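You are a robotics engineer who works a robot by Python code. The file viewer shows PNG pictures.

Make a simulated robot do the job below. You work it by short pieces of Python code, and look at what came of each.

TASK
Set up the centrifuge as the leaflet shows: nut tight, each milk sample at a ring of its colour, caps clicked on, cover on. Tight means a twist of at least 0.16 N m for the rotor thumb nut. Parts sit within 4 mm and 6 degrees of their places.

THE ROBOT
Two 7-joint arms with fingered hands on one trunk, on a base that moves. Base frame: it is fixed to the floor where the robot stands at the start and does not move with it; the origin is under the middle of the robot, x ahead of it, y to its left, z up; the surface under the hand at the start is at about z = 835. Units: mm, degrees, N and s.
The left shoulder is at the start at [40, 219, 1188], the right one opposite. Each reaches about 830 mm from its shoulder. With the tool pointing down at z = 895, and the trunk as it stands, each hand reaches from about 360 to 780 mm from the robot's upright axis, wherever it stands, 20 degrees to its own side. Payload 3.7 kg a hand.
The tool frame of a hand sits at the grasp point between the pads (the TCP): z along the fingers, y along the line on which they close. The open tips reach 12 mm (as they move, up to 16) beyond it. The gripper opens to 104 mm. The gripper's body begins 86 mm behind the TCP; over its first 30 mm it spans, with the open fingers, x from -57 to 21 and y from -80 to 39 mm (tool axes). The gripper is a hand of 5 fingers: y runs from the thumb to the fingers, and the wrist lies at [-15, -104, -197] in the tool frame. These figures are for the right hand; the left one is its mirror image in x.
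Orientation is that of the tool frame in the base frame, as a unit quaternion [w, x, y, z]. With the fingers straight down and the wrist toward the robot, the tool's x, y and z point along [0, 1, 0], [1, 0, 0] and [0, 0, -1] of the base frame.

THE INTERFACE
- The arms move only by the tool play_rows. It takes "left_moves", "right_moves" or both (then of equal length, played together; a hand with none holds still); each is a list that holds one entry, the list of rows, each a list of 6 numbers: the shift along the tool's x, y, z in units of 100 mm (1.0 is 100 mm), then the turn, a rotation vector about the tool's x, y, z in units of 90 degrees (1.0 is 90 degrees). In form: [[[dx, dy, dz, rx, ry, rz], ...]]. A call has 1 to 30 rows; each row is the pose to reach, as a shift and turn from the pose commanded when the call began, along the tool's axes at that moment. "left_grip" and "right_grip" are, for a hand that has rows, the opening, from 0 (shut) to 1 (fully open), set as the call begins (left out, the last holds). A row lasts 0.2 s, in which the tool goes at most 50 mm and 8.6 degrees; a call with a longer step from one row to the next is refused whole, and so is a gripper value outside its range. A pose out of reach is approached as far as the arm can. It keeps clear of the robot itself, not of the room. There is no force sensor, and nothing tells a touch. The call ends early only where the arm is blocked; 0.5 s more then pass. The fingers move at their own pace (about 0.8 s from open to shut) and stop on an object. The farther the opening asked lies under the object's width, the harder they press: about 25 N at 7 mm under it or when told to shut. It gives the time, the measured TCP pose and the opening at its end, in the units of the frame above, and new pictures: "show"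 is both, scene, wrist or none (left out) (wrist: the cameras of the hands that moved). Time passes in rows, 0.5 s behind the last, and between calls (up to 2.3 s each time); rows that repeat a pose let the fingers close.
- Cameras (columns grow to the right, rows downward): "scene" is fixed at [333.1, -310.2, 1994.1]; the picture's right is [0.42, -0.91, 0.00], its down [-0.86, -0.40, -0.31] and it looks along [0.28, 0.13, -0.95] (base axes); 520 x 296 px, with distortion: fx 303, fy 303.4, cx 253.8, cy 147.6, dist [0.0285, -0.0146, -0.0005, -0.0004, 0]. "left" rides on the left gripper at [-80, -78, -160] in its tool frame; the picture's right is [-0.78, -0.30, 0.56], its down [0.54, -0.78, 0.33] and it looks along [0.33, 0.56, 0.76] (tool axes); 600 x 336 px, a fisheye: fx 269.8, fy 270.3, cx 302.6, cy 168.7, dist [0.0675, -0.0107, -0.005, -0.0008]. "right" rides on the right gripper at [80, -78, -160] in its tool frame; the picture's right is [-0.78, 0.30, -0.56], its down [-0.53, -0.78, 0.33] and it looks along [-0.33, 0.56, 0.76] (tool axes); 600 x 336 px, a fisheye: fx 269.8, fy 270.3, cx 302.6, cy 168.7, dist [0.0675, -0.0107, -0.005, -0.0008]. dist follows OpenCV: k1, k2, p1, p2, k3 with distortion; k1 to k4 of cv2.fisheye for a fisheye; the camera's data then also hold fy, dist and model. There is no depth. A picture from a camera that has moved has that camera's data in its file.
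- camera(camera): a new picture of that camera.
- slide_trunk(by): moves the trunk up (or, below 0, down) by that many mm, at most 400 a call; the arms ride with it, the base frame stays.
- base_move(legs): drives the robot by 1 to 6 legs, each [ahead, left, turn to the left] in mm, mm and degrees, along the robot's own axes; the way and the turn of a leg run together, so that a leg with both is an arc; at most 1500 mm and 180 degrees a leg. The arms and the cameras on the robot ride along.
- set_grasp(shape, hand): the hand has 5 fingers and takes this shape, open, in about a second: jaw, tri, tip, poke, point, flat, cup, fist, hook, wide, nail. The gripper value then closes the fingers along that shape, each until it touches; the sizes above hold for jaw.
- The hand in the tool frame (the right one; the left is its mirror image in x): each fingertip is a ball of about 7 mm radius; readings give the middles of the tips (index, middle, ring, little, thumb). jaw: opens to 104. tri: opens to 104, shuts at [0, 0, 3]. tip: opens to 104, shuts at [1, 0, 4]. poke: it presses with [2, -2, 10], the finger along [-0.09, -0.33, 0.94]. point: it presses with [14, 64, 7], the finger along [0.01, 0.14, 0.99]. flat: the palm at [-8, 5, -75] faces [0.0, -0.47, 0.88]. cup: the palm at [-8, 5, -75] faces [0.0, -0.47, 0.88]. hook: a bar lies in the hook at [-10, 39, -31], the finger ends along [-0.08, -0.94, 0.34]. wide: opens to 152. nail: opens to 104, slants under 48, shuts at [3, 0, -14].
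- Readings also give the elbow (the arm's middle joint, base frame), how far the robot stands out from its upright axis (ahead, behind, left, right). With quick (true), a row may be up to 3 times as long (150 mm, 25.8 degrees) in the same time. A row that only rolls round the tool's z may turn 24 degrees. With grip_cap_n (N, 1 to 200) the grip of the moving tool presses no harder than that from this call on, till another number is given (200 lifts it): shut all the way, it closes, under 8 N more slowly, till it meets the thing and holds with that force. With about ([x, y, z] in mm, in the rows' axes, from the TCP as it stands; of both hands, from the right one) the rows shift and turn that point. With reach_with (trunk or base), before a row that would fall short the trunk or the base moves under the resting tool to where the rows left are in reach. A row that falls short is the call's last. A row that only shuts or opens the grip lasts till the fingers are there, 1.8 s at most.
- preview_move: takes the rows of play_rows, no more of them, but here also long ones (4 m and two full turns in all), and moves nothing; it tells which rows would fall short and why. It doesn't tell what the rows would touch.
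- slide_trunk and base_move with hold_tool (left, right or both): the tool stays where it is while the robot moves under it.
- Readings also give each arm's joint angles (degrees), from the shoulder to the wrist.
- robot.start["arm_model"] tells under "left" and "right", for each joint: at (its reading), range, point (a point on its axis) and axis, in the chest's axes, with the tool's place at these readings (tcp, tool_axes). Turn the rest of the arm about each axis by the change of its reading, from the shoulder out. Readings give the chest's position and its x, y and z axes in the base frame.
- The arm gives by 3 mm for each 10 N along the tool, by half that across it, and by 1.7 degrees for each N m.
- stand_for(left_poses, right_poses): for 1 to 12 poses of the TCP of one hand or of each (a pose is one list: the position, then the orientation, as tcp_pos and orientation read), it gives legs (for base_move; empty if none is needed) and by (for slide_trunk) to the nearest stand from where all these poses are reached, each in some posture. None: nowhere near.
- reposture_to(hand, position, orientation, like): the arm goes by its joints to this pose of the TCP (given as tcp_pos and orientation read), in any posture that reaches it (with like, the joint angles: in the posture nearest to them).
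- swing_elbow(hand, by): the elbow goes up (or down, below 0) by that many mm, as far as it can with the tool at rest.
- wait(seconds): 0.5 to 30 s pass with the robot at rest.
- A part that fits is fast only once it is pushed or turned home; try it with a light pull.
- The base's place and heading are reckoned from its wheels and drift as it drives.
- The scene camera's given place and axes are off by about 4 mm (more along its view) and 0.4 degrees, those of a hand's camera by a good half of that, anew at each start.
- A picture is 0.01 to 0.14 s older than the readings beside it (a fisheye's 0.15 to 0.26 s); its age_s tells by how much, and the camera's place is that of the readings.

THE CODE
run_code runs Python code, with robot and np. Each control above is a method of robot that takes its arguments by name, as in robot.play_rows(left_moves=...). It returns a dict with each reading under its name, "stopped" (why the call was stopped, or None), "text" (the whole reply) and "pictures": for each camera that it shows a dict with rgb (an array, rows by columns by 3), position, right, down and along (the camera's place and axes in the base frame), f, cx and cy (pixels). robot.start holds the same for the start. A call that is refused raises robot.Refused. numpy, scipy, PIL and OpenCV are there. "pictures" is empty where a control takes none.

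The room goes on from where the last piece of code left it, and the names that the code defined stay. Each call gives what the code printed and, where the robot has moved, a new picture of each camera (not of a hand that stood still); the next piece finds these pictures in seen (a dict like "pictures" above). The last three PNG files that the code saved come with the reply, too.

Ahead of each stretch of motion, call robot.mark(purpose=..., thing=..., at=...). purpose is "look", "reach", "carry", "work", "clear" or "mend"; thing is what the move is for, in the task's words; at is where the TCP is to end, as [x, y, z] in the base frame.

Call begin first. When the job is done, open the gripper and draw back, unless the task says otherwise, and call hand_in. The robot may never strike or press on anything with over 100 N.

Request:
begin()

```text
The code runs in /workdir/runs/start0.
t: 0.0
left_tcp_pos: [500.1, 171.4, 1169.1]
left_orientation: [-0.001, 0.707, 0.707, -0.001]
left_width: 103.7
left_shape: jaw
left_fingertips: [[-5.8, 57.7, 3.0], [10.3, 58.9, 4.2], [28.1, 59.6, 0.1], [43.0, 56.9, -19.4], [0.5, -59.5, 1.9]]
left_joint angles: [89.9, 39.2, -53.9, 106.4, 65.1, -106.7, 54.6]
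left_elbow: [295.5, 409.1, 1199.5]
right_tcp_pos: [440.5, -247.9, 1183.8]
right_orientation: [0.0, 0.707, 0.707, 0.0]
right_width: 103.6
right_shape: jaw
right_fingertips: [[6.0, 57.9, 3.7], [-10.9, 59.1, 3.3], [-27.7, 59.2, 0.3], [-43.5, 56.9, -19.6], [0.3, -58.9, 2.2]]
right_joint angles: [89.8, 55.1, -47.8, 117.0, -104.2, 107.8, -128.1]
right_elbow: [235.8, -472.8, 1201.2]
trunk travel left (down, up): [-425.0, 46.0]
robot x, y, heading: [1.8, 3.0, -0.1]
stands out: [577.0, 326.0, 483.0, 549.0]
chest position: [3.4, -0.6, 1187.7]
chest axes: [[1.0, 0.0, -0.0023], [0.0, 1.0, 0.0004], [0.0023, -0.0004, 1.0]]
at 0 s; pictures: scene, right, left
```

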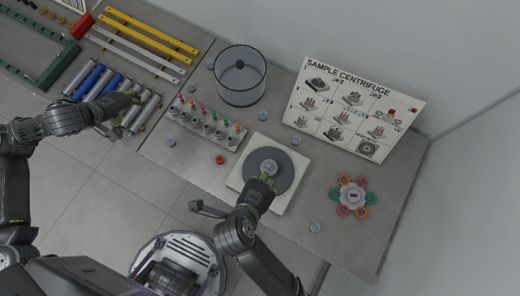

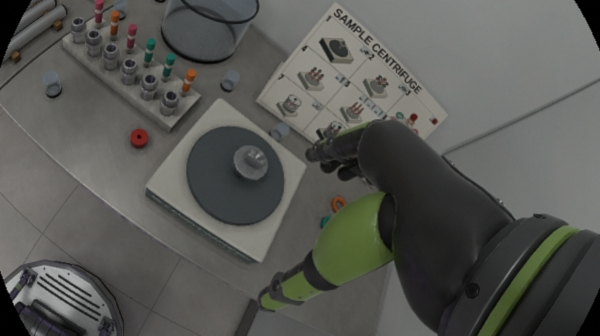

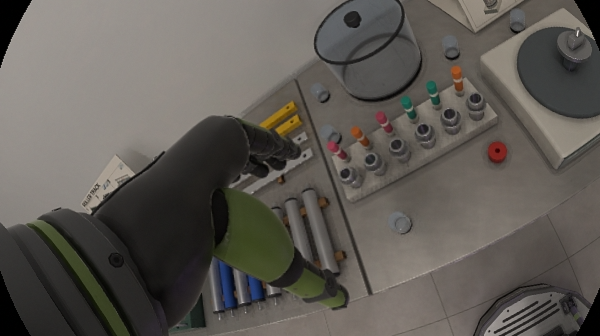

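```python
import cv2, os
from PIL import Image
print(robot.start.keys())
for k,v in robot.start['pictures'].items():
    print(k,{a:(b if a!='rgb' else b.shape) for a,b in v.items()})
print(robot.start['arm_model'])
def up(img,box,s,name):
    x0,y0,x1,y1=box
    im=Image.fromarray(img[y0:y1,x0:x1]).resize(((x1-x0)*s,(y1-y0)*s),Image.LANCZOS); im.save(name)
P=robot.start['pictures']
up(P['scene']['rgb'],(270,45,440,175),7,'a.png')
up(P['scene']['rgb'],(140,30,400,250),5,'b.png')
up(P['right']['rgb'],(240,0,460,160),6,'c.png')
print(os.listdir('.'))
```

```text
dict_keys(['stopped', 'text', 't', 'left_tcp_pos', 'left_orientation', 'left_width', 'left_shape', 'left_fingertips', 'left_joint angles', 'left_elbow', 'right_tcp_pos', 'right_orientation', 'right_width', 'right_shape', 'right_fingertips', 'right_joint angles', 'right_elbow', 'trunk travel left (down, up)', 'robot x, y, heading', 'stands out', 'chest position', 'chest axes', 'pictures', 'arm_model'])
scene {'position': array([ 333.1, -310.2, 1994.1]), 'right': array([ 0.4195, -0.9078,  0.    ]), 'down': array([-0.8621, -0.3984, -0.3131]), 'along': array([ 0.2842,  0.1313, -0.9497]), 'f': 303.0, 'cx': 253.8, 'cy': 147.6, 'fy': 303.4, 'dist': array([ 0.0285, -0.0146, -0.0005, -0.0004,  0.    ]), 'model': 'radial', 'age_s': 0.076, 'rgb': (296, 520, 3)}
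right {'position': array([ 362.8, -168.1, 1344.4]), 'right': array([ 0.2964, -0.7769,  0.5554]), 'down': array([-0.7763, -0.5348, -0.3336]), 'along': array([ 0.5562, -0.3323, -0.7617]), 'f': 269.8, 'cx': 302.6, 'cy': 168.7, 'fy': 270.3, 'dist': array([ 0.0675, -0.0107, -0.005 , -0.0008]), 'model': 'fisheye', 'age_s': 0.239, 'rgb': (336, 600, 3)}
left {'position': array([ 423.4,   91.9, 1327.7]), 'right': array([-0.2965, -0.776 , -0.5567]), 'down': array([-0.7776,  0.5346, -0.331 ]), 'along': array([ 0.5545,  0.3347, -0.762 ]), 'f': 269.8, 'cx': 302.6, 'cy': 168.7, 'fy': 270.3, 'dist': array([ 0.0675, -0.0107, -0.005 , -0.0008]), 'model': 'fisheye', 'age_s': 0.187, 'rgb': (336, 600, 3)}
{'left': {'at': [89.89, 39.16, -53.93, 106.43, 65.09, -106.66, 54.57], 'range': [[-66.0, 170.0], [-23.0, 147.0], [-147.0, 147.0], [2.0, 144.0], [-164.0, 164.0], [-115.0, 115.0], [-172.0, 172.0]], 'point': [[37.3, 151.1, 0.6], [37.3, 219.6, 0.6], [111.0, 279.7, 0.6], [293.4, 407.4, 12.4], [336.5, 343.0, 68.7], [390.2, 187.7, 181.2], [423.5, 187.7, 137.4]], 'axis': [[0.0, -1.0, 0.0004], [-0.0004, 0.0004, 1.0], [-0.7754, -0.6315, 0.0], [0.3721, -0.4568, -0.808], [-0.2701, 0.7795, -0.5651], [-0.6487, -0.581, -0.4915], [-0.6042, 0.0005, 0.7969]], 'slides': [False, False, False, False, False, False, False], 'tcp': [495.3, 172.6, -15.7], 'tool_axes': [[-0.0009, 1.0, -0.0014], [1.0, 0.001, 0.003], [0.003, -0.0014, -1.0]]}, 'right': {'at': [89.81, 55.1, -47.78, 116.96, -104.22, 107.83, -128.07], 'range': [[-66.0, 170.0], [-23.0, 147.0], [-147.0, 147.0], [2.0, 144.0], [-164.0, 164.0], [-115.0, 115.0], [-172.0, 172.0]], 'point': [[37.3, -150.1, 0.7], [37.3, -218.6, 0.8], [91.7, -296.7, 0.7], [230.9, -470.3, 14.1], [273.1, -410.9, 76.3], [329.4, -261.6, 195.4], [362.6, -261.7, 151.6]], 'axis': [[0.0,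 -1.0, 0.0004], [-0.0011, -0.0004, -1.0], [0.5721, -0.8202, -0.0003], [-0.5504, -0.3841, 0.7413], [0.2827, 0.7497, 0.5984], [-0.6263, 0.6167, -0.4768], [0.6051, -0.0011, -0.7962]], 'slides': [False, False, False, False, False, False, False], 'tcp': [434.6, -246.8, -1.4], 'tool_axes': [[0.0008, 1.0, -0.0008], [1.0, -0.0008, 0.0041], [0.0041, -0.0008, -1.0]]}}
['now.json', '.link', '.new', 'a.png', '.mark', 'c.png', '.shown', 'printed.txt', 'pics', 'b.png']
at 0 s; pictures: a.png, b.png, c.png
```

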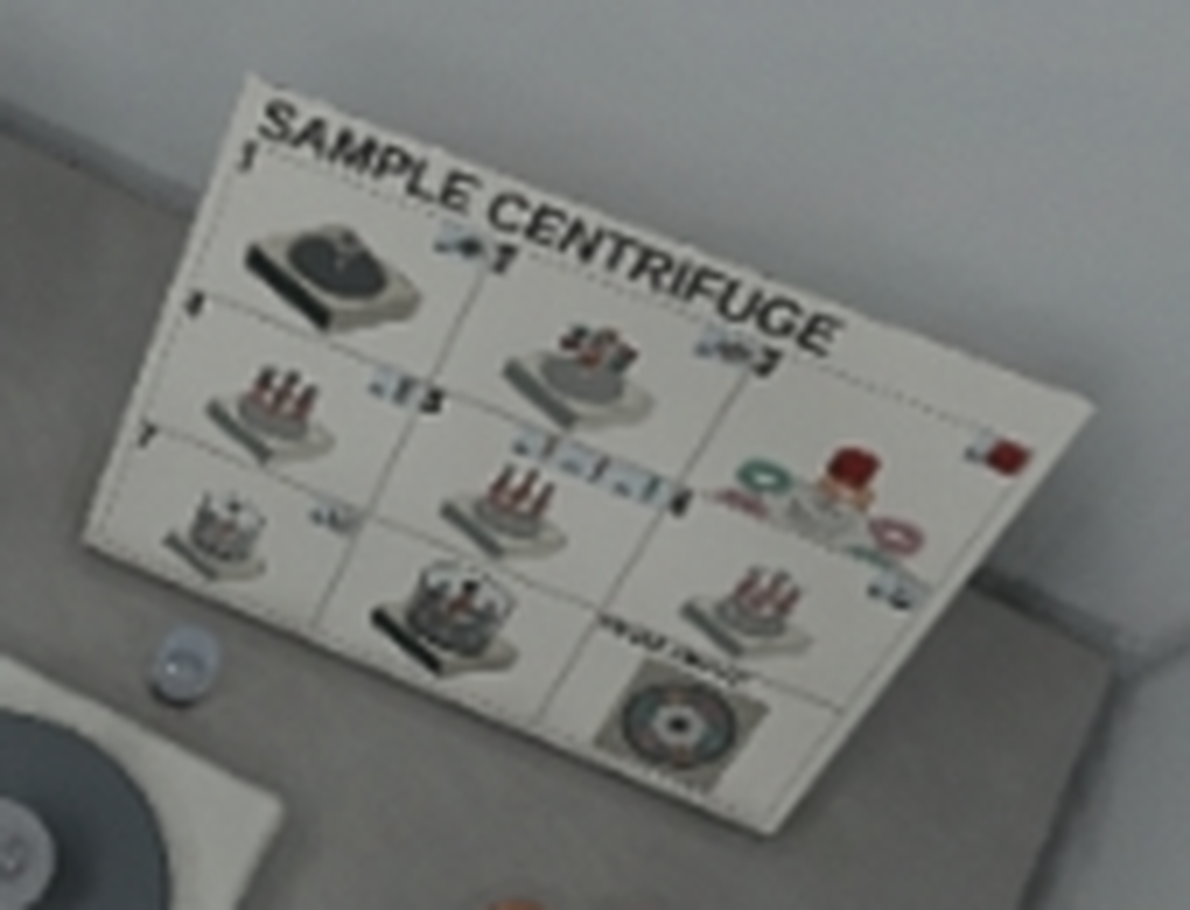

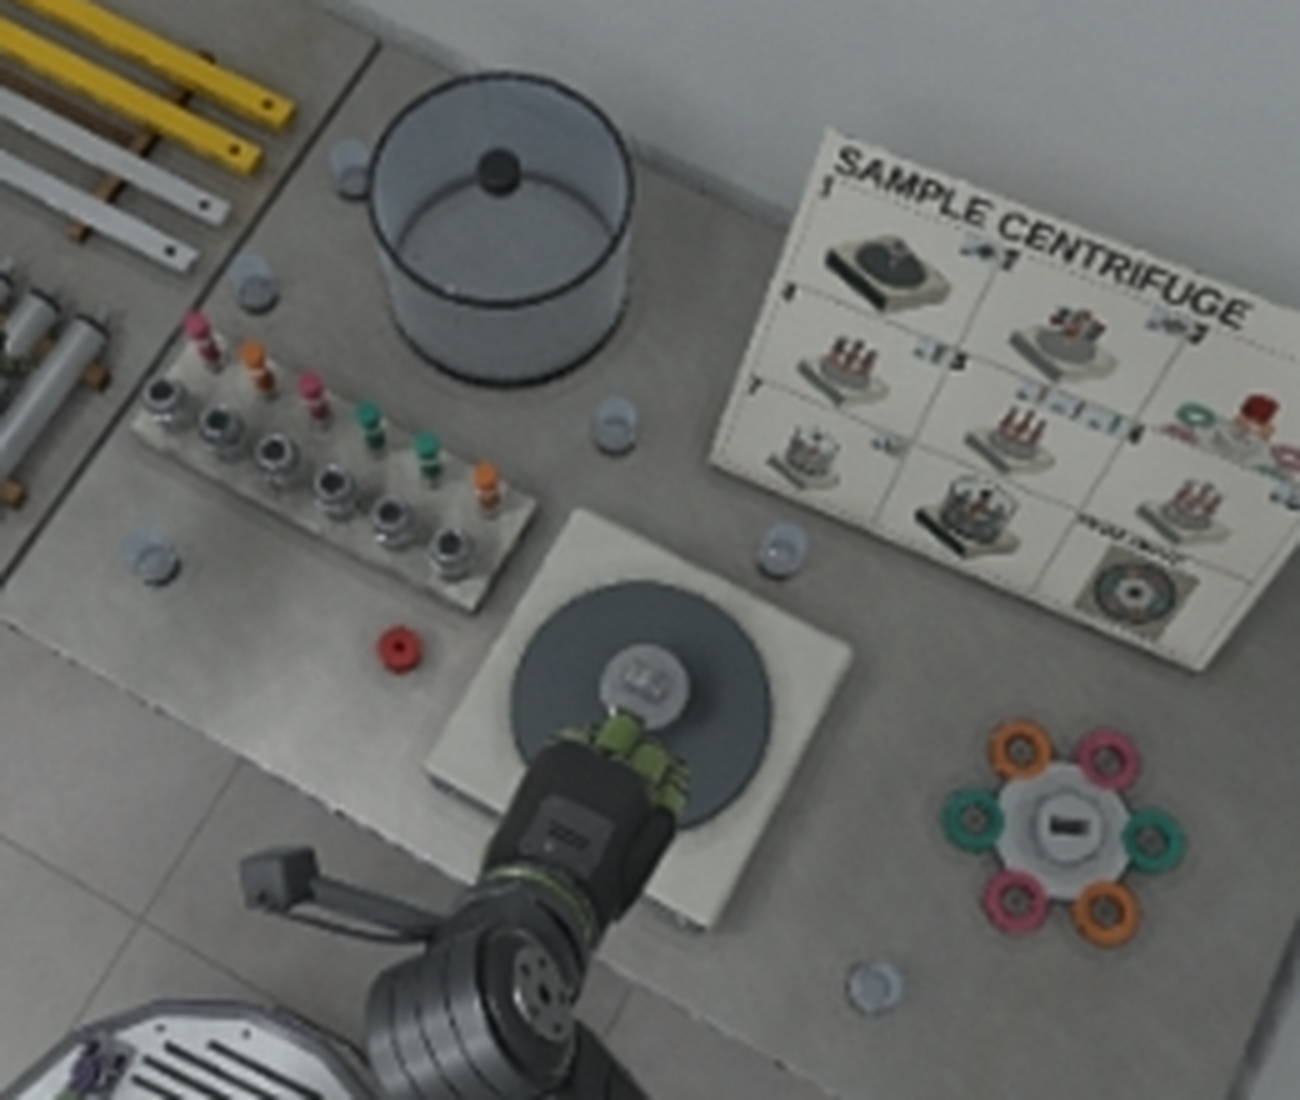

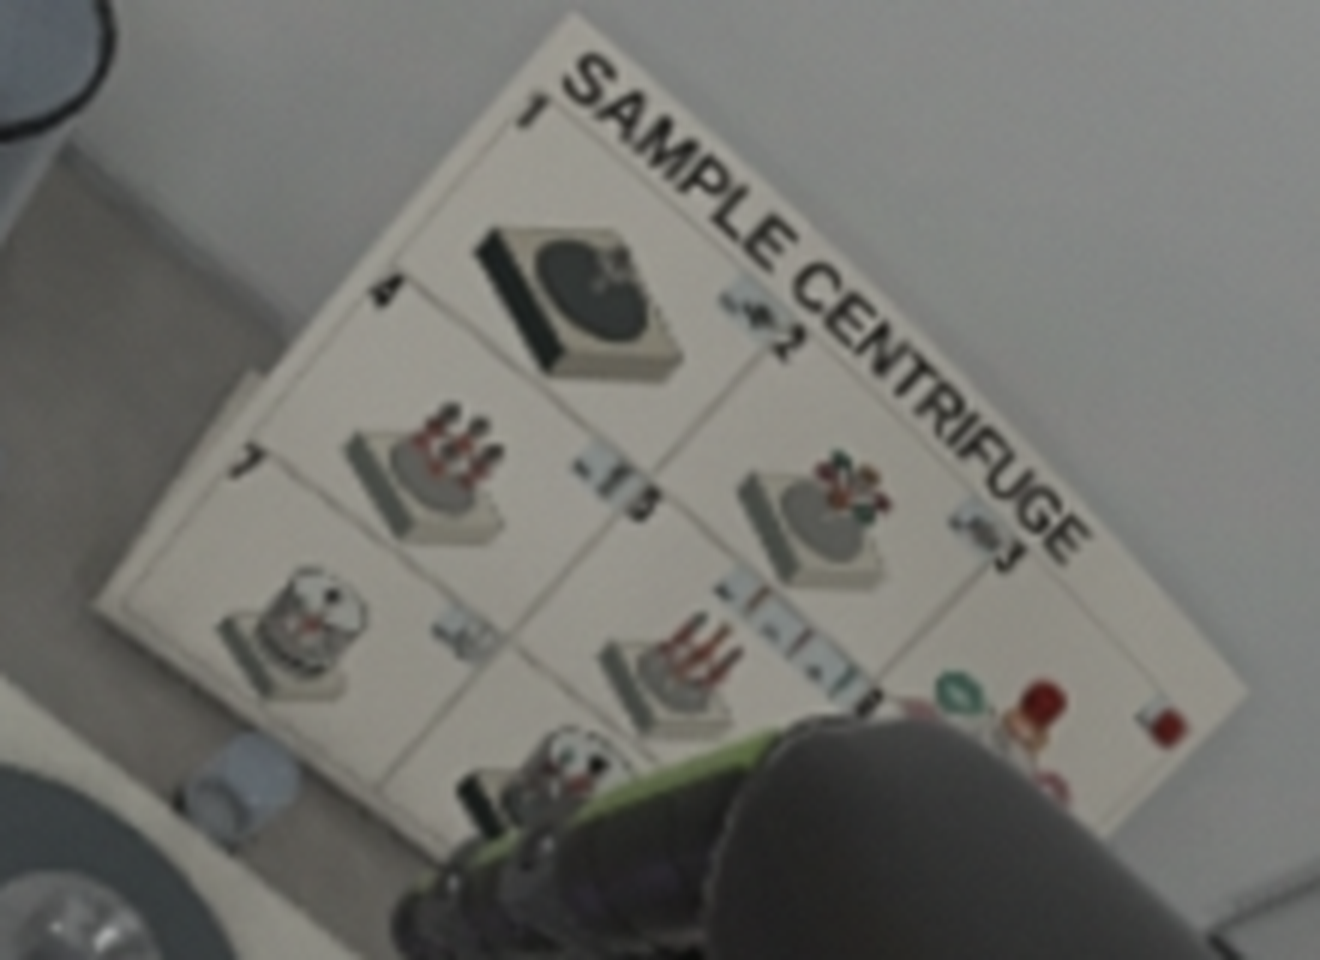

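```python
from scipy.spatial.transform import Rotation as Rot
from PIL import ImageDraw
def Kmat(c): return np.array([[c['f'],0,c['cx']],[0,c.get('fy',c['f']),c['cy']],[0,0,1.]])
def Rc(c):
    M=np.array([c['right'],c['down'],c['along']],float).T
    u,s,vt=np.linalg.svd(M); return u@vt
def ray(c,uv):
    p=np.array(uv,float).reshape(-1,1,2)
    if c['model']=='fisheye': n=cv2.fisheye.undistortPoints(p,Kmat(c),np.array(c['dist'],float))
    else: n=cv2.undistortPoints(p,Kmat(c),np.array(c['dist'],float))
    n=n.reshape(-1,2); d=np.c_[n,np.ones(len(n))]@Rc(c).T
    d/=np.linalg.norm(d,axis=1)[:,None]
    return d[0] if np.ndim(uv)==1 else d
def proj(c,X):
    X1=np.atleast_2d(np.array(X,float)); q=(X1-c['position'])@Rc(c)
    if c['model']=='fisheye':
        r=np.hypot(q[:,0],q[:,1]); th=np.arctan2(r,q[:,2]); k=c['dist']
        td=th*(1+k[0]*th**2+k[1]*th**4+k[2]*th**6+k[3]*th**8); s=td/np.maximum(r,1e-9)
        uv=np.c_[c['f']*q[:,0]*s+c['cx'],c['fy']*q[:,1]*s+c['cy']]
    else:
        uv=cv2.projectPoints(q,np.zeros(3),np.zeros(3),Kmat(c),np.array(c['dist'],float))[0].reshape(-1,2)
    return uv[0] if np.ndim(X)==1 else uv
def onz(c,uv,z):
    d=ray(c,uv); p=np.array(c['position'])
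    if d.ndim==1: return p+d*(z-p[2])/d[2]
    return p+d*((z-p[2])/d[:,2])[:,None]
def tri(obs):
    A=np.zeros((3,3));b=np.zeros(3)
    for c,uv in obs:
        d=ray(c,uv);p=np.array(c['position']); w=1/max(np.linalg.norm(p-np.array([550,-200,870])),50)**2
        M=(np.eye(3)-np.outer(d,d))*w;A+=M;b+=M@p
    X=np.linalg.solve(A,b)
    return X,[np.round(proj(c,X)-np.array(uv),1).tolist() for c,uv in obs]
def crop(c,box,s,name,pts=None,grid=10,gain=1.0,lines=None):
    x0,y0,x1,y1=box
    a=np.clip(c['rgb'][y0:y1,x0:x1].astype(float)*gain,0,255).astype(np.uint8)
    im=Image.fromarray(a).resize((a.shape[1]*s,a.shape[0]*s),Image.BICUBIC)
    d=ImageDraw.Draw(im)
    f=lambda u,v:((u-x0+.5)*s,(v-y0+.5)*s)
    if grid:
        for u in range(-(-x0//grid)*grid,x1,grid):
            x,_=f(u,0); d.line([(x,0),(x,8)],fill=(255,255,0)); d.text((x+2,8),str(u),fill=(255,255,0))
        for v in range(-(-y0//grid)*grid,y1,grid):
            _,y=f(0,v); d.line([(0,y),(8,y)],fill=(255,255,0)); d.text((10,y-5),str(v),fill=(255,255,0))
    if pts is not None:
        for p in pts:
            x,y=f(*p); d.ellipse([x-2,y-2,x+2,y+2],fill=(0,255,255))
    if lines is not None:
        for L in lines:
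            d.line([f(*p) for p in L],fill=(0,255,255),width=1)
    im.save(name)
    return im
def uvof(box,s,x,y): return np.array([box[0]+x/s-.5,box[1]+y/s-.5])
P0=P
crop(P['right'],(30,0,210,170),7,'a.png',gain=1.5)
crop(P['left'],(300,0,520,245),5,'b.png',gain=1.5)
crop(P['right'],(140,90,350,270),6,'c.png',gain=1.5)
```

```text
at 0 s; pictures: a.png, b.png, c.png
```

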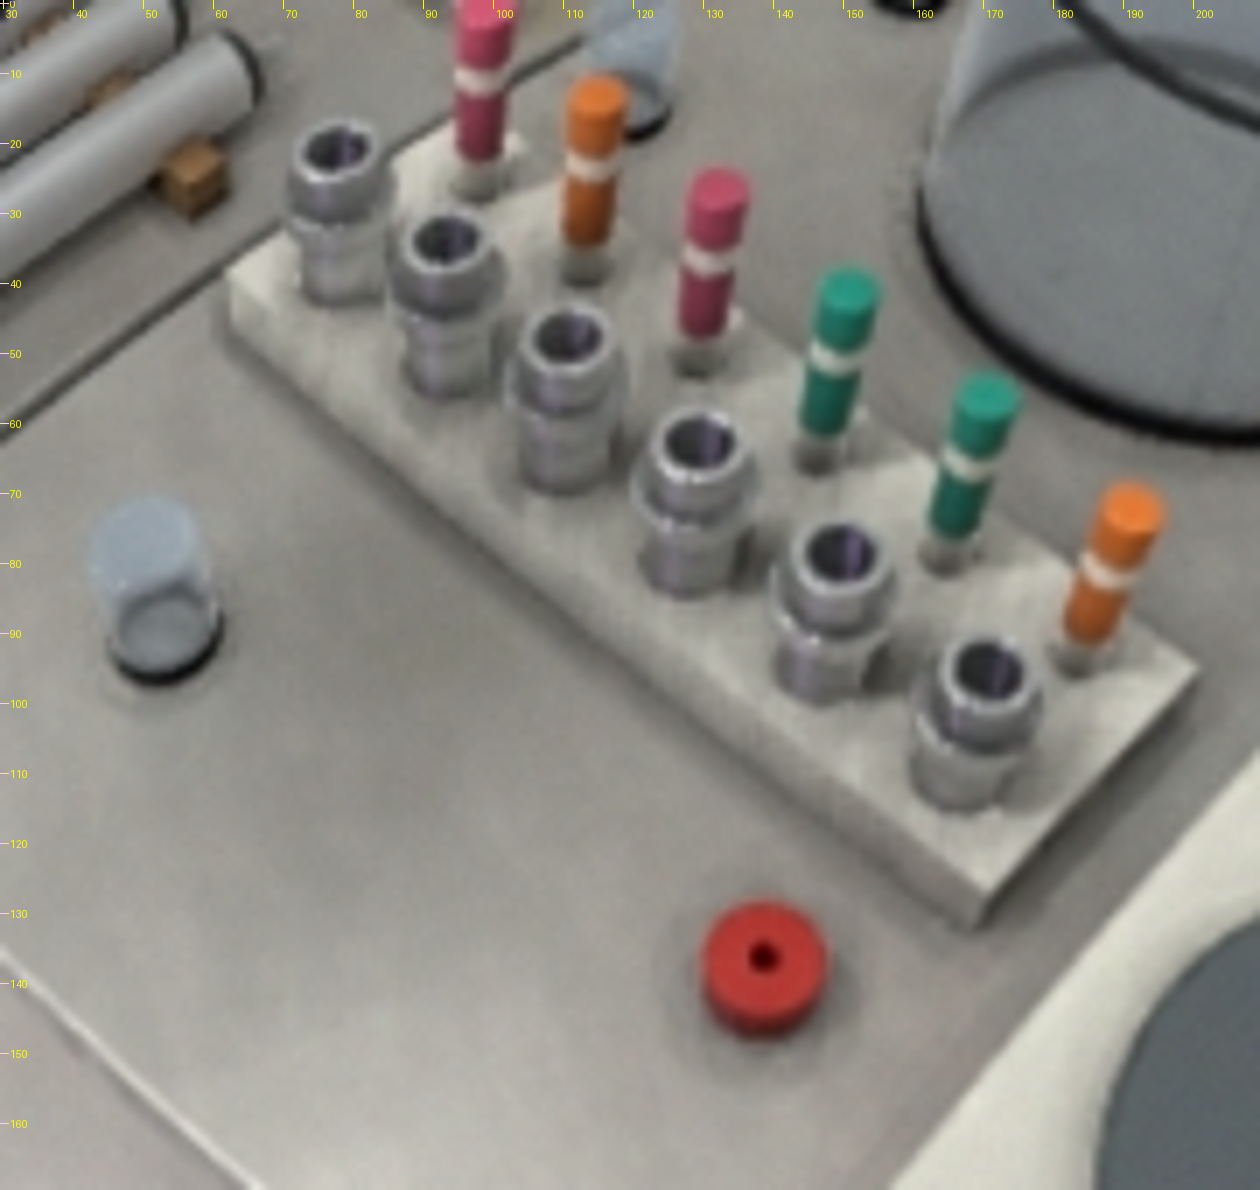

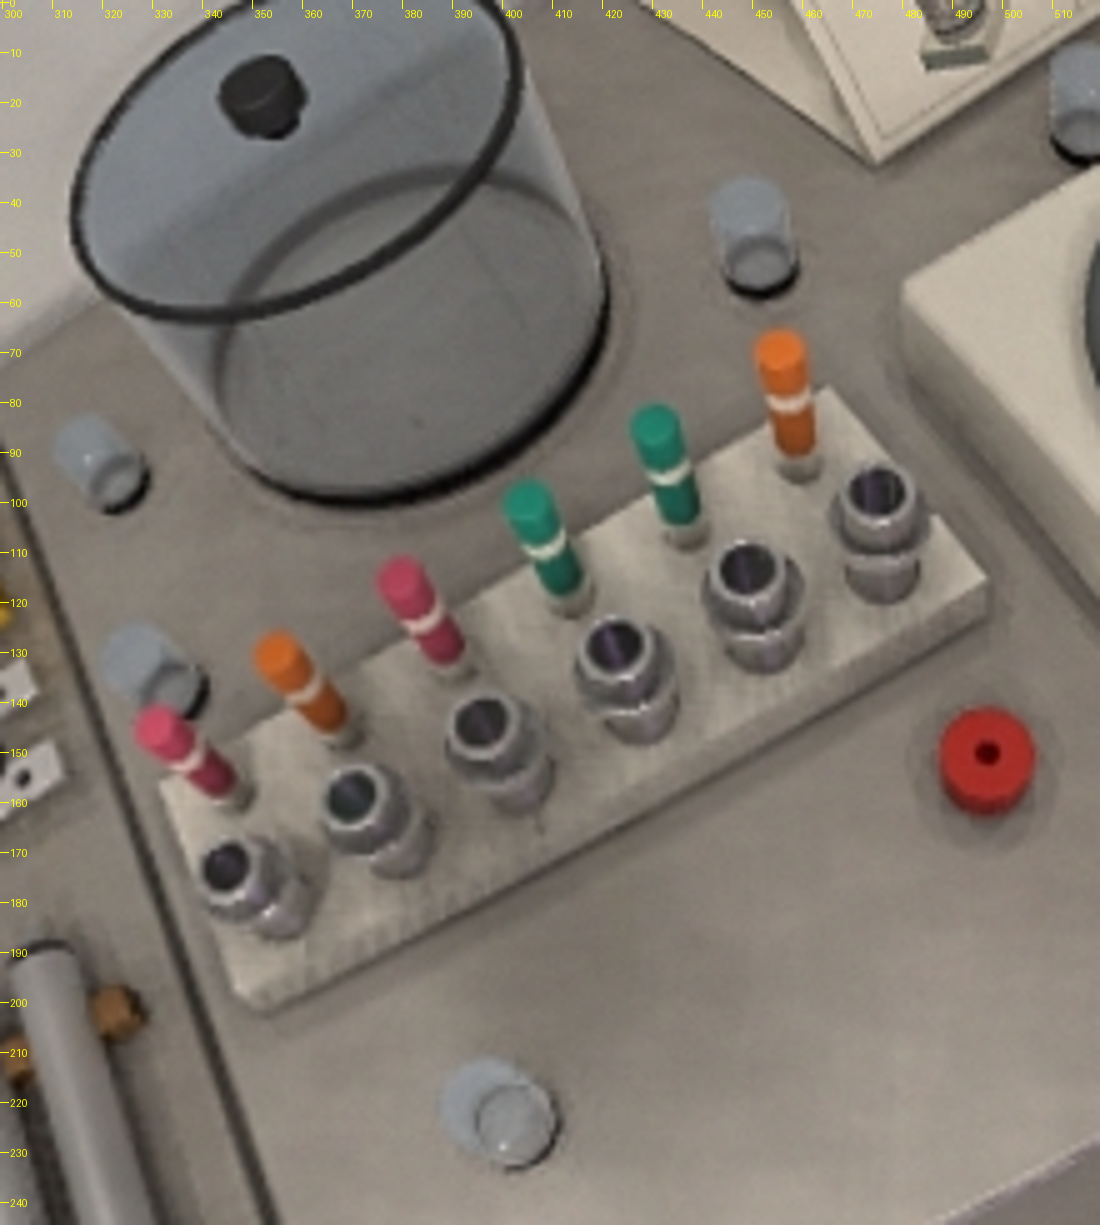

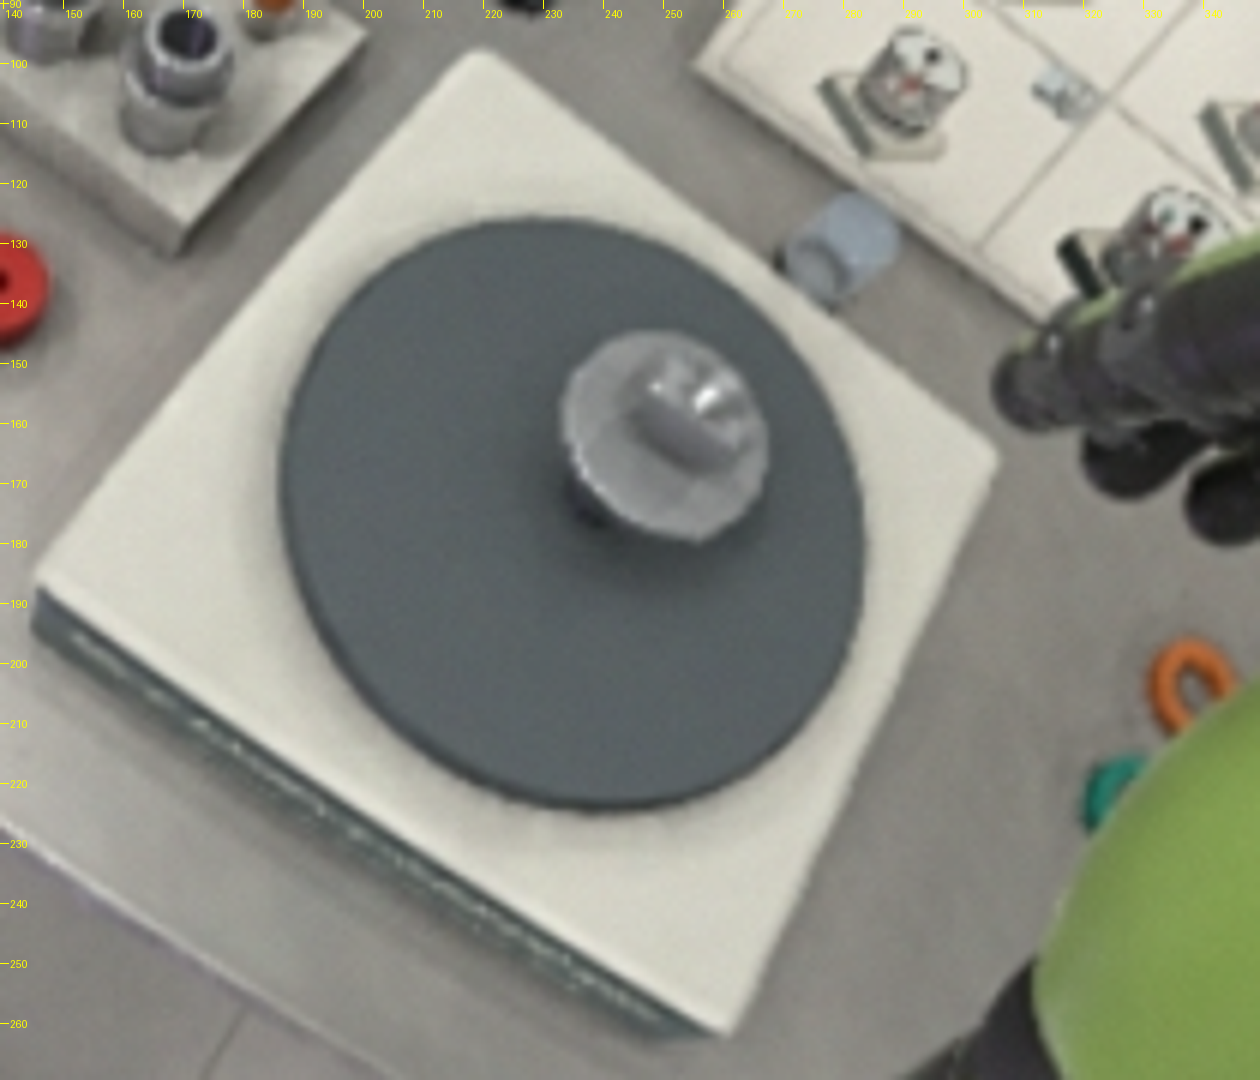

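```python
crop(P['left'],(470,0,600,170),7,'a.png',gain=1.5)
crop(P['scene'],(155,80,260,175),12,'b.png',gain=1.5)
crop(P['scene'],(300,165,385,240),14,'c.png',gain=1.5)
r=robot.camera(camera='scene'); print(r.keys()); print(np.abs(r['pictures']['scene']['rgb'].astype(float)-P['scene']['rgb']).mean())
```

```text
dict_keys(['stopped', 'text', 'taken', 'pictures'])
0.8211711711711712
at 0 s; pictures: a.png, b.png, c.png
```

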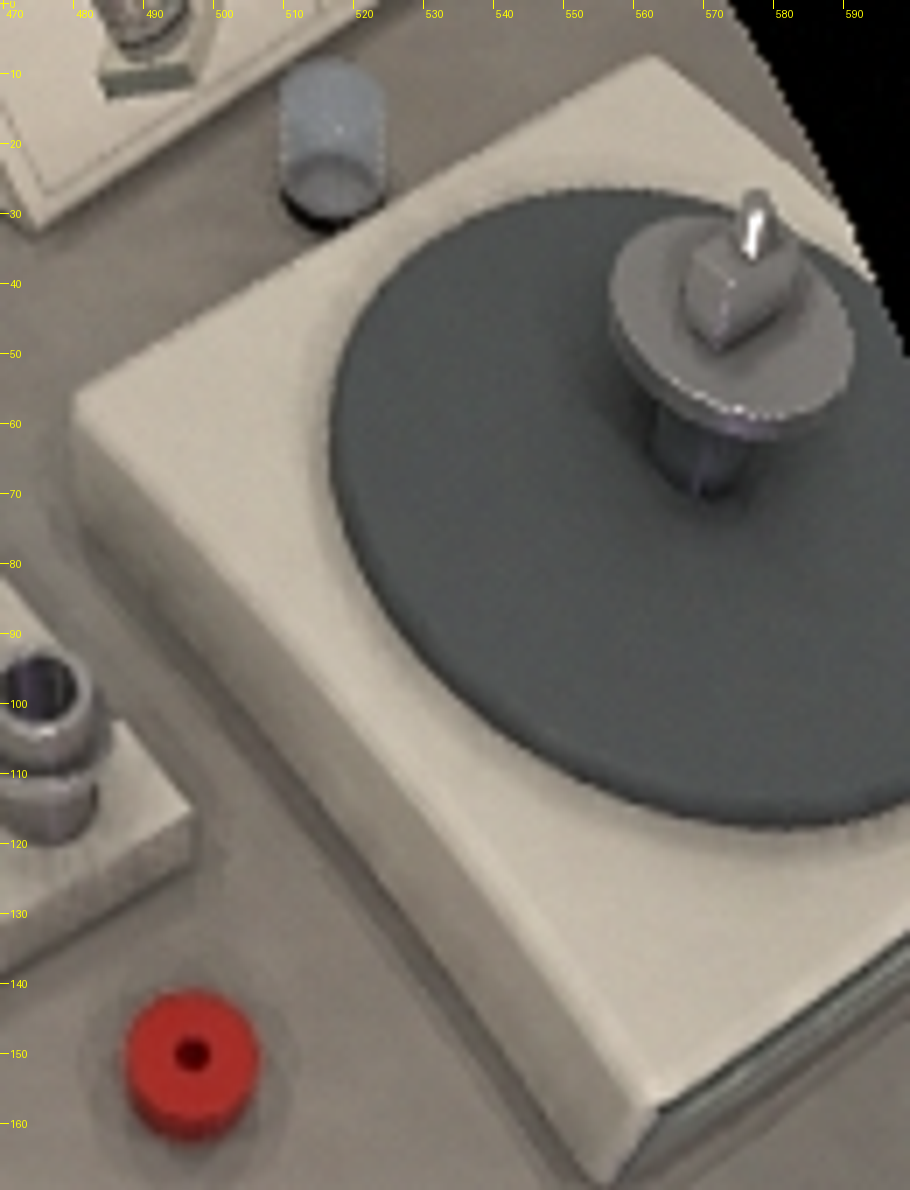

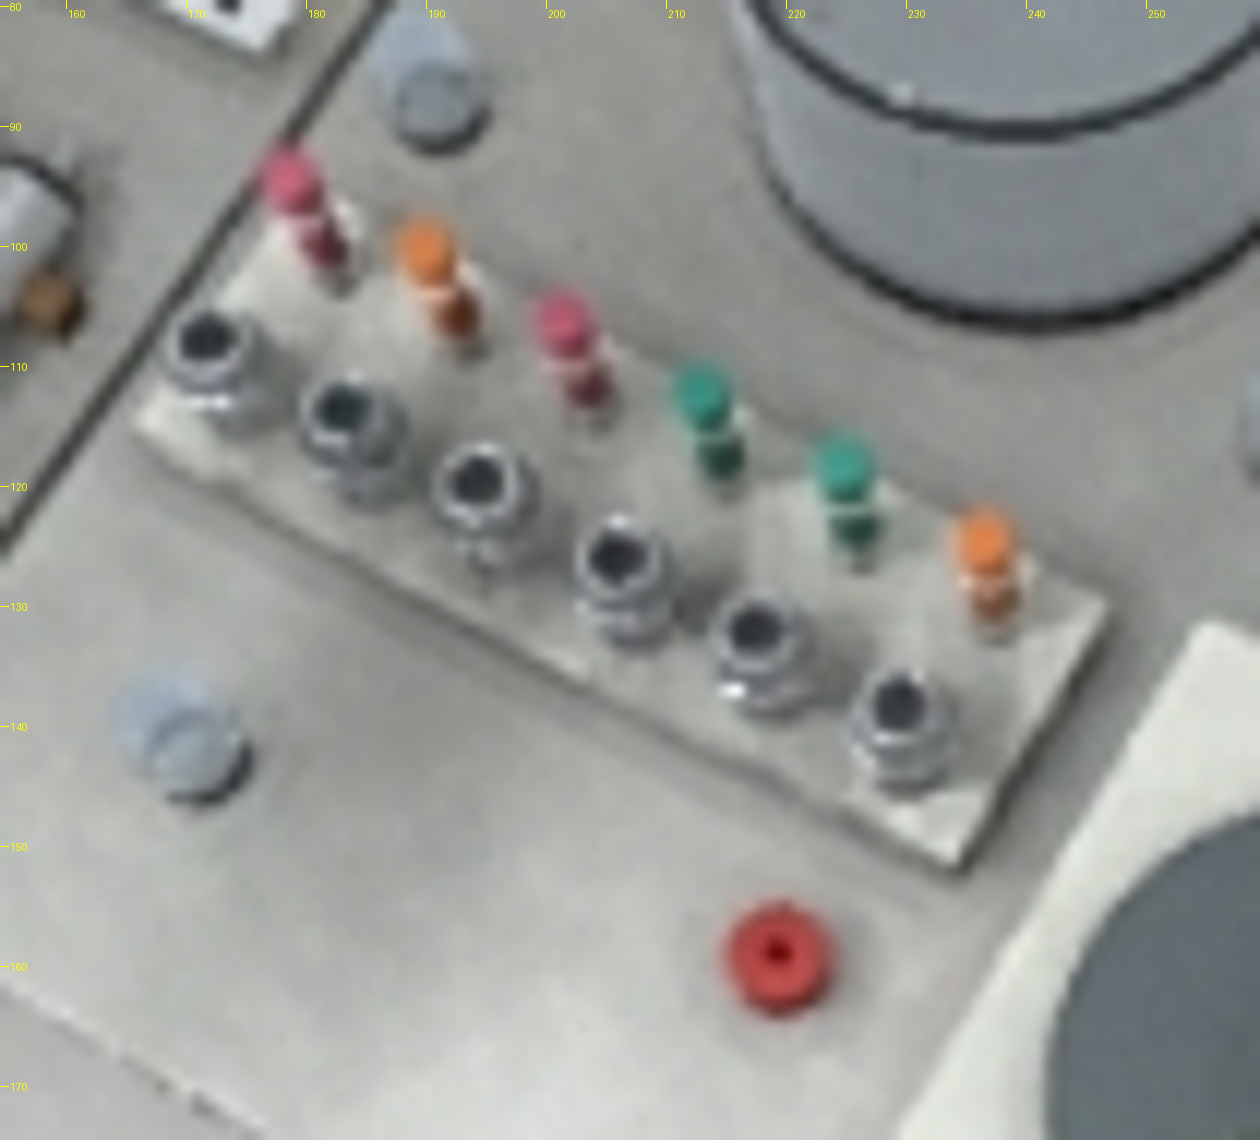

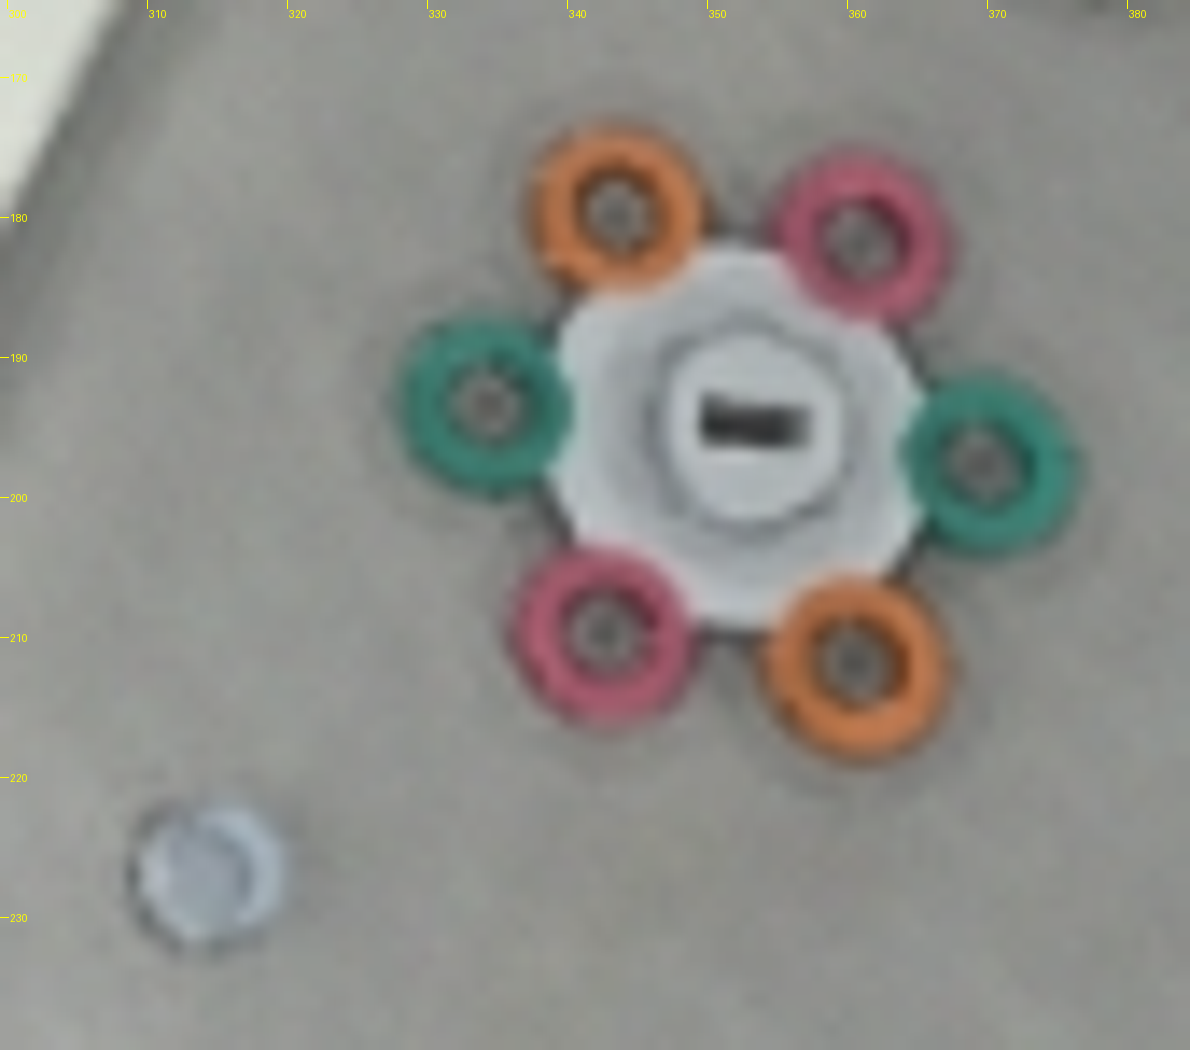

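```python
S,R_,L_=P['scene'],P['right'],P['left']
ra=lambda x,y:uvof((30,0),7,x,y); lb=lambda x,y:uvof((300,0),5,x,y); rc=lambda x,y:uvof((140,90),6,x,y)
la=lambda x,y:uvof((470,0),7,x,y); sb=lambda x,y:uvof((155,80),12,x,y); sc=lambda x,y:uvof((300,165),14,x,y); s5=lambda x,y:uvof((140,30),5,x,y)
obs0={
'b1':(sb(205,341),ra(337,149),lb(226,866)),
'b2':(sb(342,410),ra(446,240),lb(350,799)),
'b3':(sb(479,482),ra(568,337),lb(483,722)),
'b4':(sb(617,557),ra(699,441),lb(616,645)),
'b5':(sb(757,630),ra(840,552),lb(748,568)),
'b6':(sb(899,705),ra(988,670),lb(877,491)),
's1':(sb(290,178),None,lb(160,727)),
's2':(sb(425,247),ra(599,96),lb(279,655)),
's3':(sb(564,319),ra(720,191),lb(402,580)),
's4':(sb(702,392),ra(849,291),lb(528,502)),
's5':(sb(843,465),ra(988,397),lb(656,426)),
's6':(sb(985,538),ra(1132,508),lb(780,351)),
'nut':(sb(778,951),ra(764,957),la(192,1054)),
'rackFR':(sb(958,866),ra(988,893),lb(988,577)),
'rackBR':(sb(1108,600),ra(1198,667),lb(830,387)),
'rackFL':(sb(134,424),ra(224,272),lb(235,990)),
'baseBL':(sb(1203,620),rc(478,42),la(72,398)),
'baseBR':(s5(855,650),rc(1002,457),la(652,53)),
'baseFL':(s5(425,768),rc(32,578),la(645,1100)),
'flange':(s5(645,686),rc(665,435),la(732,316)),
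'studtop':(None,rc(718,385),la(757,200)),
'knob':(s5(499,167),None,lb(258,84)),
'capA_top':(sb(167,718),ra(146,543),lb(486,1101)),
'capA_bot':(sb(200,757),ra(164,634),lb(518,1124)),
}
X0={}
for k,v in obs0.items():
    o=[(c,u) for c,u in zip((S,R_,L_),v) if u is not None]
    X,e=tri(o); X0[k]=X
    s=''
    if len(o)==3: s=np.round(tri(o[1:])[0],1)
    print(k,np.round(X,1),e,s)
for n,p in dict(o1=(618,213),p1=(863,238),g1=(987,465),o2=(858,667),p2=(605,635),g2=(487,405),hub=(754,423),cap=(215,872)).items():
    print(n,np.round(onz(S,sc(*p),845),1))
```

```text
b1 [663.5 199.4 914.7] [[-0.8, 1.2], [0.6, -0.1], [-0.4, 0.2]] [661.2 198.  917.1]
b2 [660.3 148.6 912.9] [[-1.0, 1.4], [0.6, -0.0], [-0.5, -0.1]] [657.9 147.5 915.6]
b3 [655.6  95.  915.3] [[-1.0, 1.5], [0.6, -0.0], [-0.6, -0.1]] [653.2  94.3 917.8]
b4 [651.4  43.  916.2] [[-1.0, 1.4], [0.5, 0.0], [-0.6, -0.2]] [649.2  42.7 918.5]
b5 [648.   -8.7 915.9] [[-1.0, 1.4], [0.5, 0.1], [-0.7, -0.3]] [645.8  -8.7 918.2]
b6 [644.4 -60.6 915.3] [[-1.0, 1.4], [0.5, 0.0], [-0.6, -0.2]] [642.3 -60.4 917.5]
s1 [729.3 197.8 918.6] [[0.5, 0.7], [-0.4, -0.0]] 
s2 [714.5 142.5 934.4] [[-1.0, 1.6], [0.5, 0.2], [-0.8, -0.3]] [710.9 141.  937.8]
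s3 [711.5  91.  933.2] [[-1.1, 1.5], [0.6, 0.2], [-0.7, -0.2]] [708.2  90.1 936.3]
s4 [707.5  39.1 933.9] [[-1.1, 1.4], [0.6, 0.1], [-0.7, -0.1]] [704.5  38.7 936.7]
s5 [703.8 -12.8 934. ] [[-1.1, 1.4], [0.5, 0.3], [-0.8, -0.3]] [700.8 -12.9 936.8]
s6 [700.3 -64.5 934. ] [[-1.1, 1.3], [0.4, 0.3], [-0.8, -0.4]] [697.5 -64.1 936.7]
nut [568.1 -49.5 856.5] [[-1.0, 1.6], [0.4, -0.1], [-0.5, -0.4]] [566.7 -49.4 858.2]
rackFR [618.2 -89.3 863.3] [[-1.2, 1.1], [0.6, 0.0], [-0.5, -0.1]] [616.2 -88.8 866. ]
rackBR [721.6 -96.  864.1] [[-0.9, 1.5], [0.4, 0.2], [-0.8, -0.3]] [718.5 -95.5 867.3]
rackFL [642.4 231.1 862.5] [[-1.0, 1.2], [1.1, -0.7], [0.1, 1.0]] [640.3 229.8 865. ]
baseBL [ 717.5 -132.9  900.1] [[-0.9, 1.0], [0.3, 0.3], [-0.7, -0.3]] [ 714.9 -132.2  902.7]
baseBR [ 703.6 -371.   895.1] [[-0.7, 1.1], [0.2, 0.2], [-0.7, -0.3]] [ 701.  -368.8  898. ]
baseFL [ 485.9 -117.   896.3] [[-1.1, 1.4], [0.8, -0.5], [-0.1, 0.3]] [ 485.  -116.7  897.3]
flange [ 593.8 -243.1  960.1] [[-0.9, 1.5], [0.4, 0.1], [-0.7, -0.4]] [ 592.1 -242.1  961.9]
studtop [ 591.5 -241.2  998.9] [[-0.0, 0.0], [-0.0, -0.0]] 
knob [913.4  16.3 995.5] [[0.6, 1.1], [-0.5, -0.1]] 
capA_top [551.7 161.  878.2] [[-0.9, 1.4], [0.5, -0.3], [-0.3, -0.0]] [550.5 160.5 879.5]
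capA_bot [549.5 160.5 839.1] [[-1.1, 1.9], [0.6, -0.3], [-0.4, -0.1]] [548.  159.8 840.8]
o1 [ 704.  -519.9  845. ]
p1 [ 725.6 -582.9  845. ]
g1 [ 680.3 -632.7  845. ]
o2 [ 614.7 -618.3  845. ]
p2 [ 594.4 -554.9  845. ]
g2 [ 639.1 -505.4  845. ]
hub [ 664.8 -572.4  845. ]
cap [ 493.6 -482.8  845. ]
at 0 s; pictures: none, as the robot has not moved
```

```python
for n,p in dict(e1=s5(5,622),e2=s5(780,1062),e3=(375,288),e4=(431,138),e5=s5(380,42)).items(): print(n,np.round(onz(S,p,837),0))
for n,p in dict(B=s5(257,292),C=s5(353,182),D=s5(615,435),E=s5(778,560),F=sc(195,878),A=sb(200,757)).items(): print(n,np.round(onz(S,p,837),0))
for n,p in dict(B=lb(175,690),C=lb(118,485),D=lb(761,268),E=la(333,195)).items(): print(n,np.round(onz(L_,p,840),0))
print('cover',np.round(onz(S,s5(508,280),837)))
for z in (200,300,400): print(z,[np.round(onz(S,p,z)).tolist() for p in [(178,231),(205,238),(222,258),(227,280),(150,242),(131,270)]])
for n,p in dict(tl=s5(830,128),bl=s5(712,462),br=s5(1203,670)).items(): print(n,np.round(onz(S,p,840)))
print(tri([(S,s5(830,128)),(R_,uvof((240,0),6,574,10))]),tri([(S,uvof((270,45),7,1098,405)),(R_,uvof((240,0),6,1250,692))]))
crop(S,(0,100,330,296),4,'a.png',gain=1.5,grid=20)
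qd=[0,.7071,.7071,0]
print(robot.stand_for(left_poses=[[548,160,870]+qd,[660,198,905]+qd,[890,160,870]+qd,[913,16,990]+qd,[593,-308,1030]+qd,[658,-243,1030]+qd,[528,-243,1030]+qd],right_poses=[[665,-572,860]+qd,[593,-243,1000]+qd,[494,-483,870]+qd,[567,-49,855]+qd]))
```

```text
e1 [466. 248. 837.]
e2 [ 415. -439.  837.]
e3 [ 391. -746.  837.]
e4 [1016. -782.  837.]
e5 [1082.  227.  837.]
B [811. 207. 837.]
C [942. 183. 837.]
D [ 818. -126.  837.]
E [ 773. -291.  837.]
F [ 491. -480.  837.]
A [559. 161. 837.]
B [800. 203. 840.]
C [931. 180. 840.]
D [ 807. -126.  840.]
E [ 764. -288.  840.]
cover [912.  17. 837.]
200 [[235.0, 120.0, 200.0], [265.0, -37.0, 200.0], [211.0, -172.0, 200.0], [123.0, -247.0, 200.0], [118.0, 234.0, 200.0], [-50.0, 252.0, 200.0]]
300 [[241.0, 96.0, 300.0], [269.0, -52.0, 300.0], [218.0, -180.0, 300.0], [135.0, -251.0, 300.0], [130.0, 203.0, 300.0], [-29.0, 220.0, 300.0]]
400 [[246.0, 72.0, 400.0], [273.0, -68.0, 400.0], [225.0, -188.0, 400.0], [146.0, -254.0, 400.0], [142.0, 173.0, 400.0], [-8.0, 189.0, 400.0]]
tl [1167. -178.  840.]
bl [ 828. -209.  840.]
br [ 827. -628.  840.]
(array([ 982.41691115, -204.3520181 , 1096.63556274]), [[-0.7, -0.5], [0.1, 0.2]]) (array([ 977.81406755, -628.87462149, 1098.54985874]), [[-0.3, -0.6], [0.0, 0.1]])
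{'stopped': None, 'text': 'legs: [[150.0, -150.0, 0.0], [0.0, 0.0, -15.0]]\nby: -100.0', 'legs': [[150.0, -150.0, 0.0], [0.0, 0.0, -15.0]], 'by': -100.0, 'pictures': {}}
at 0 s; pictures: scene, a.png
```

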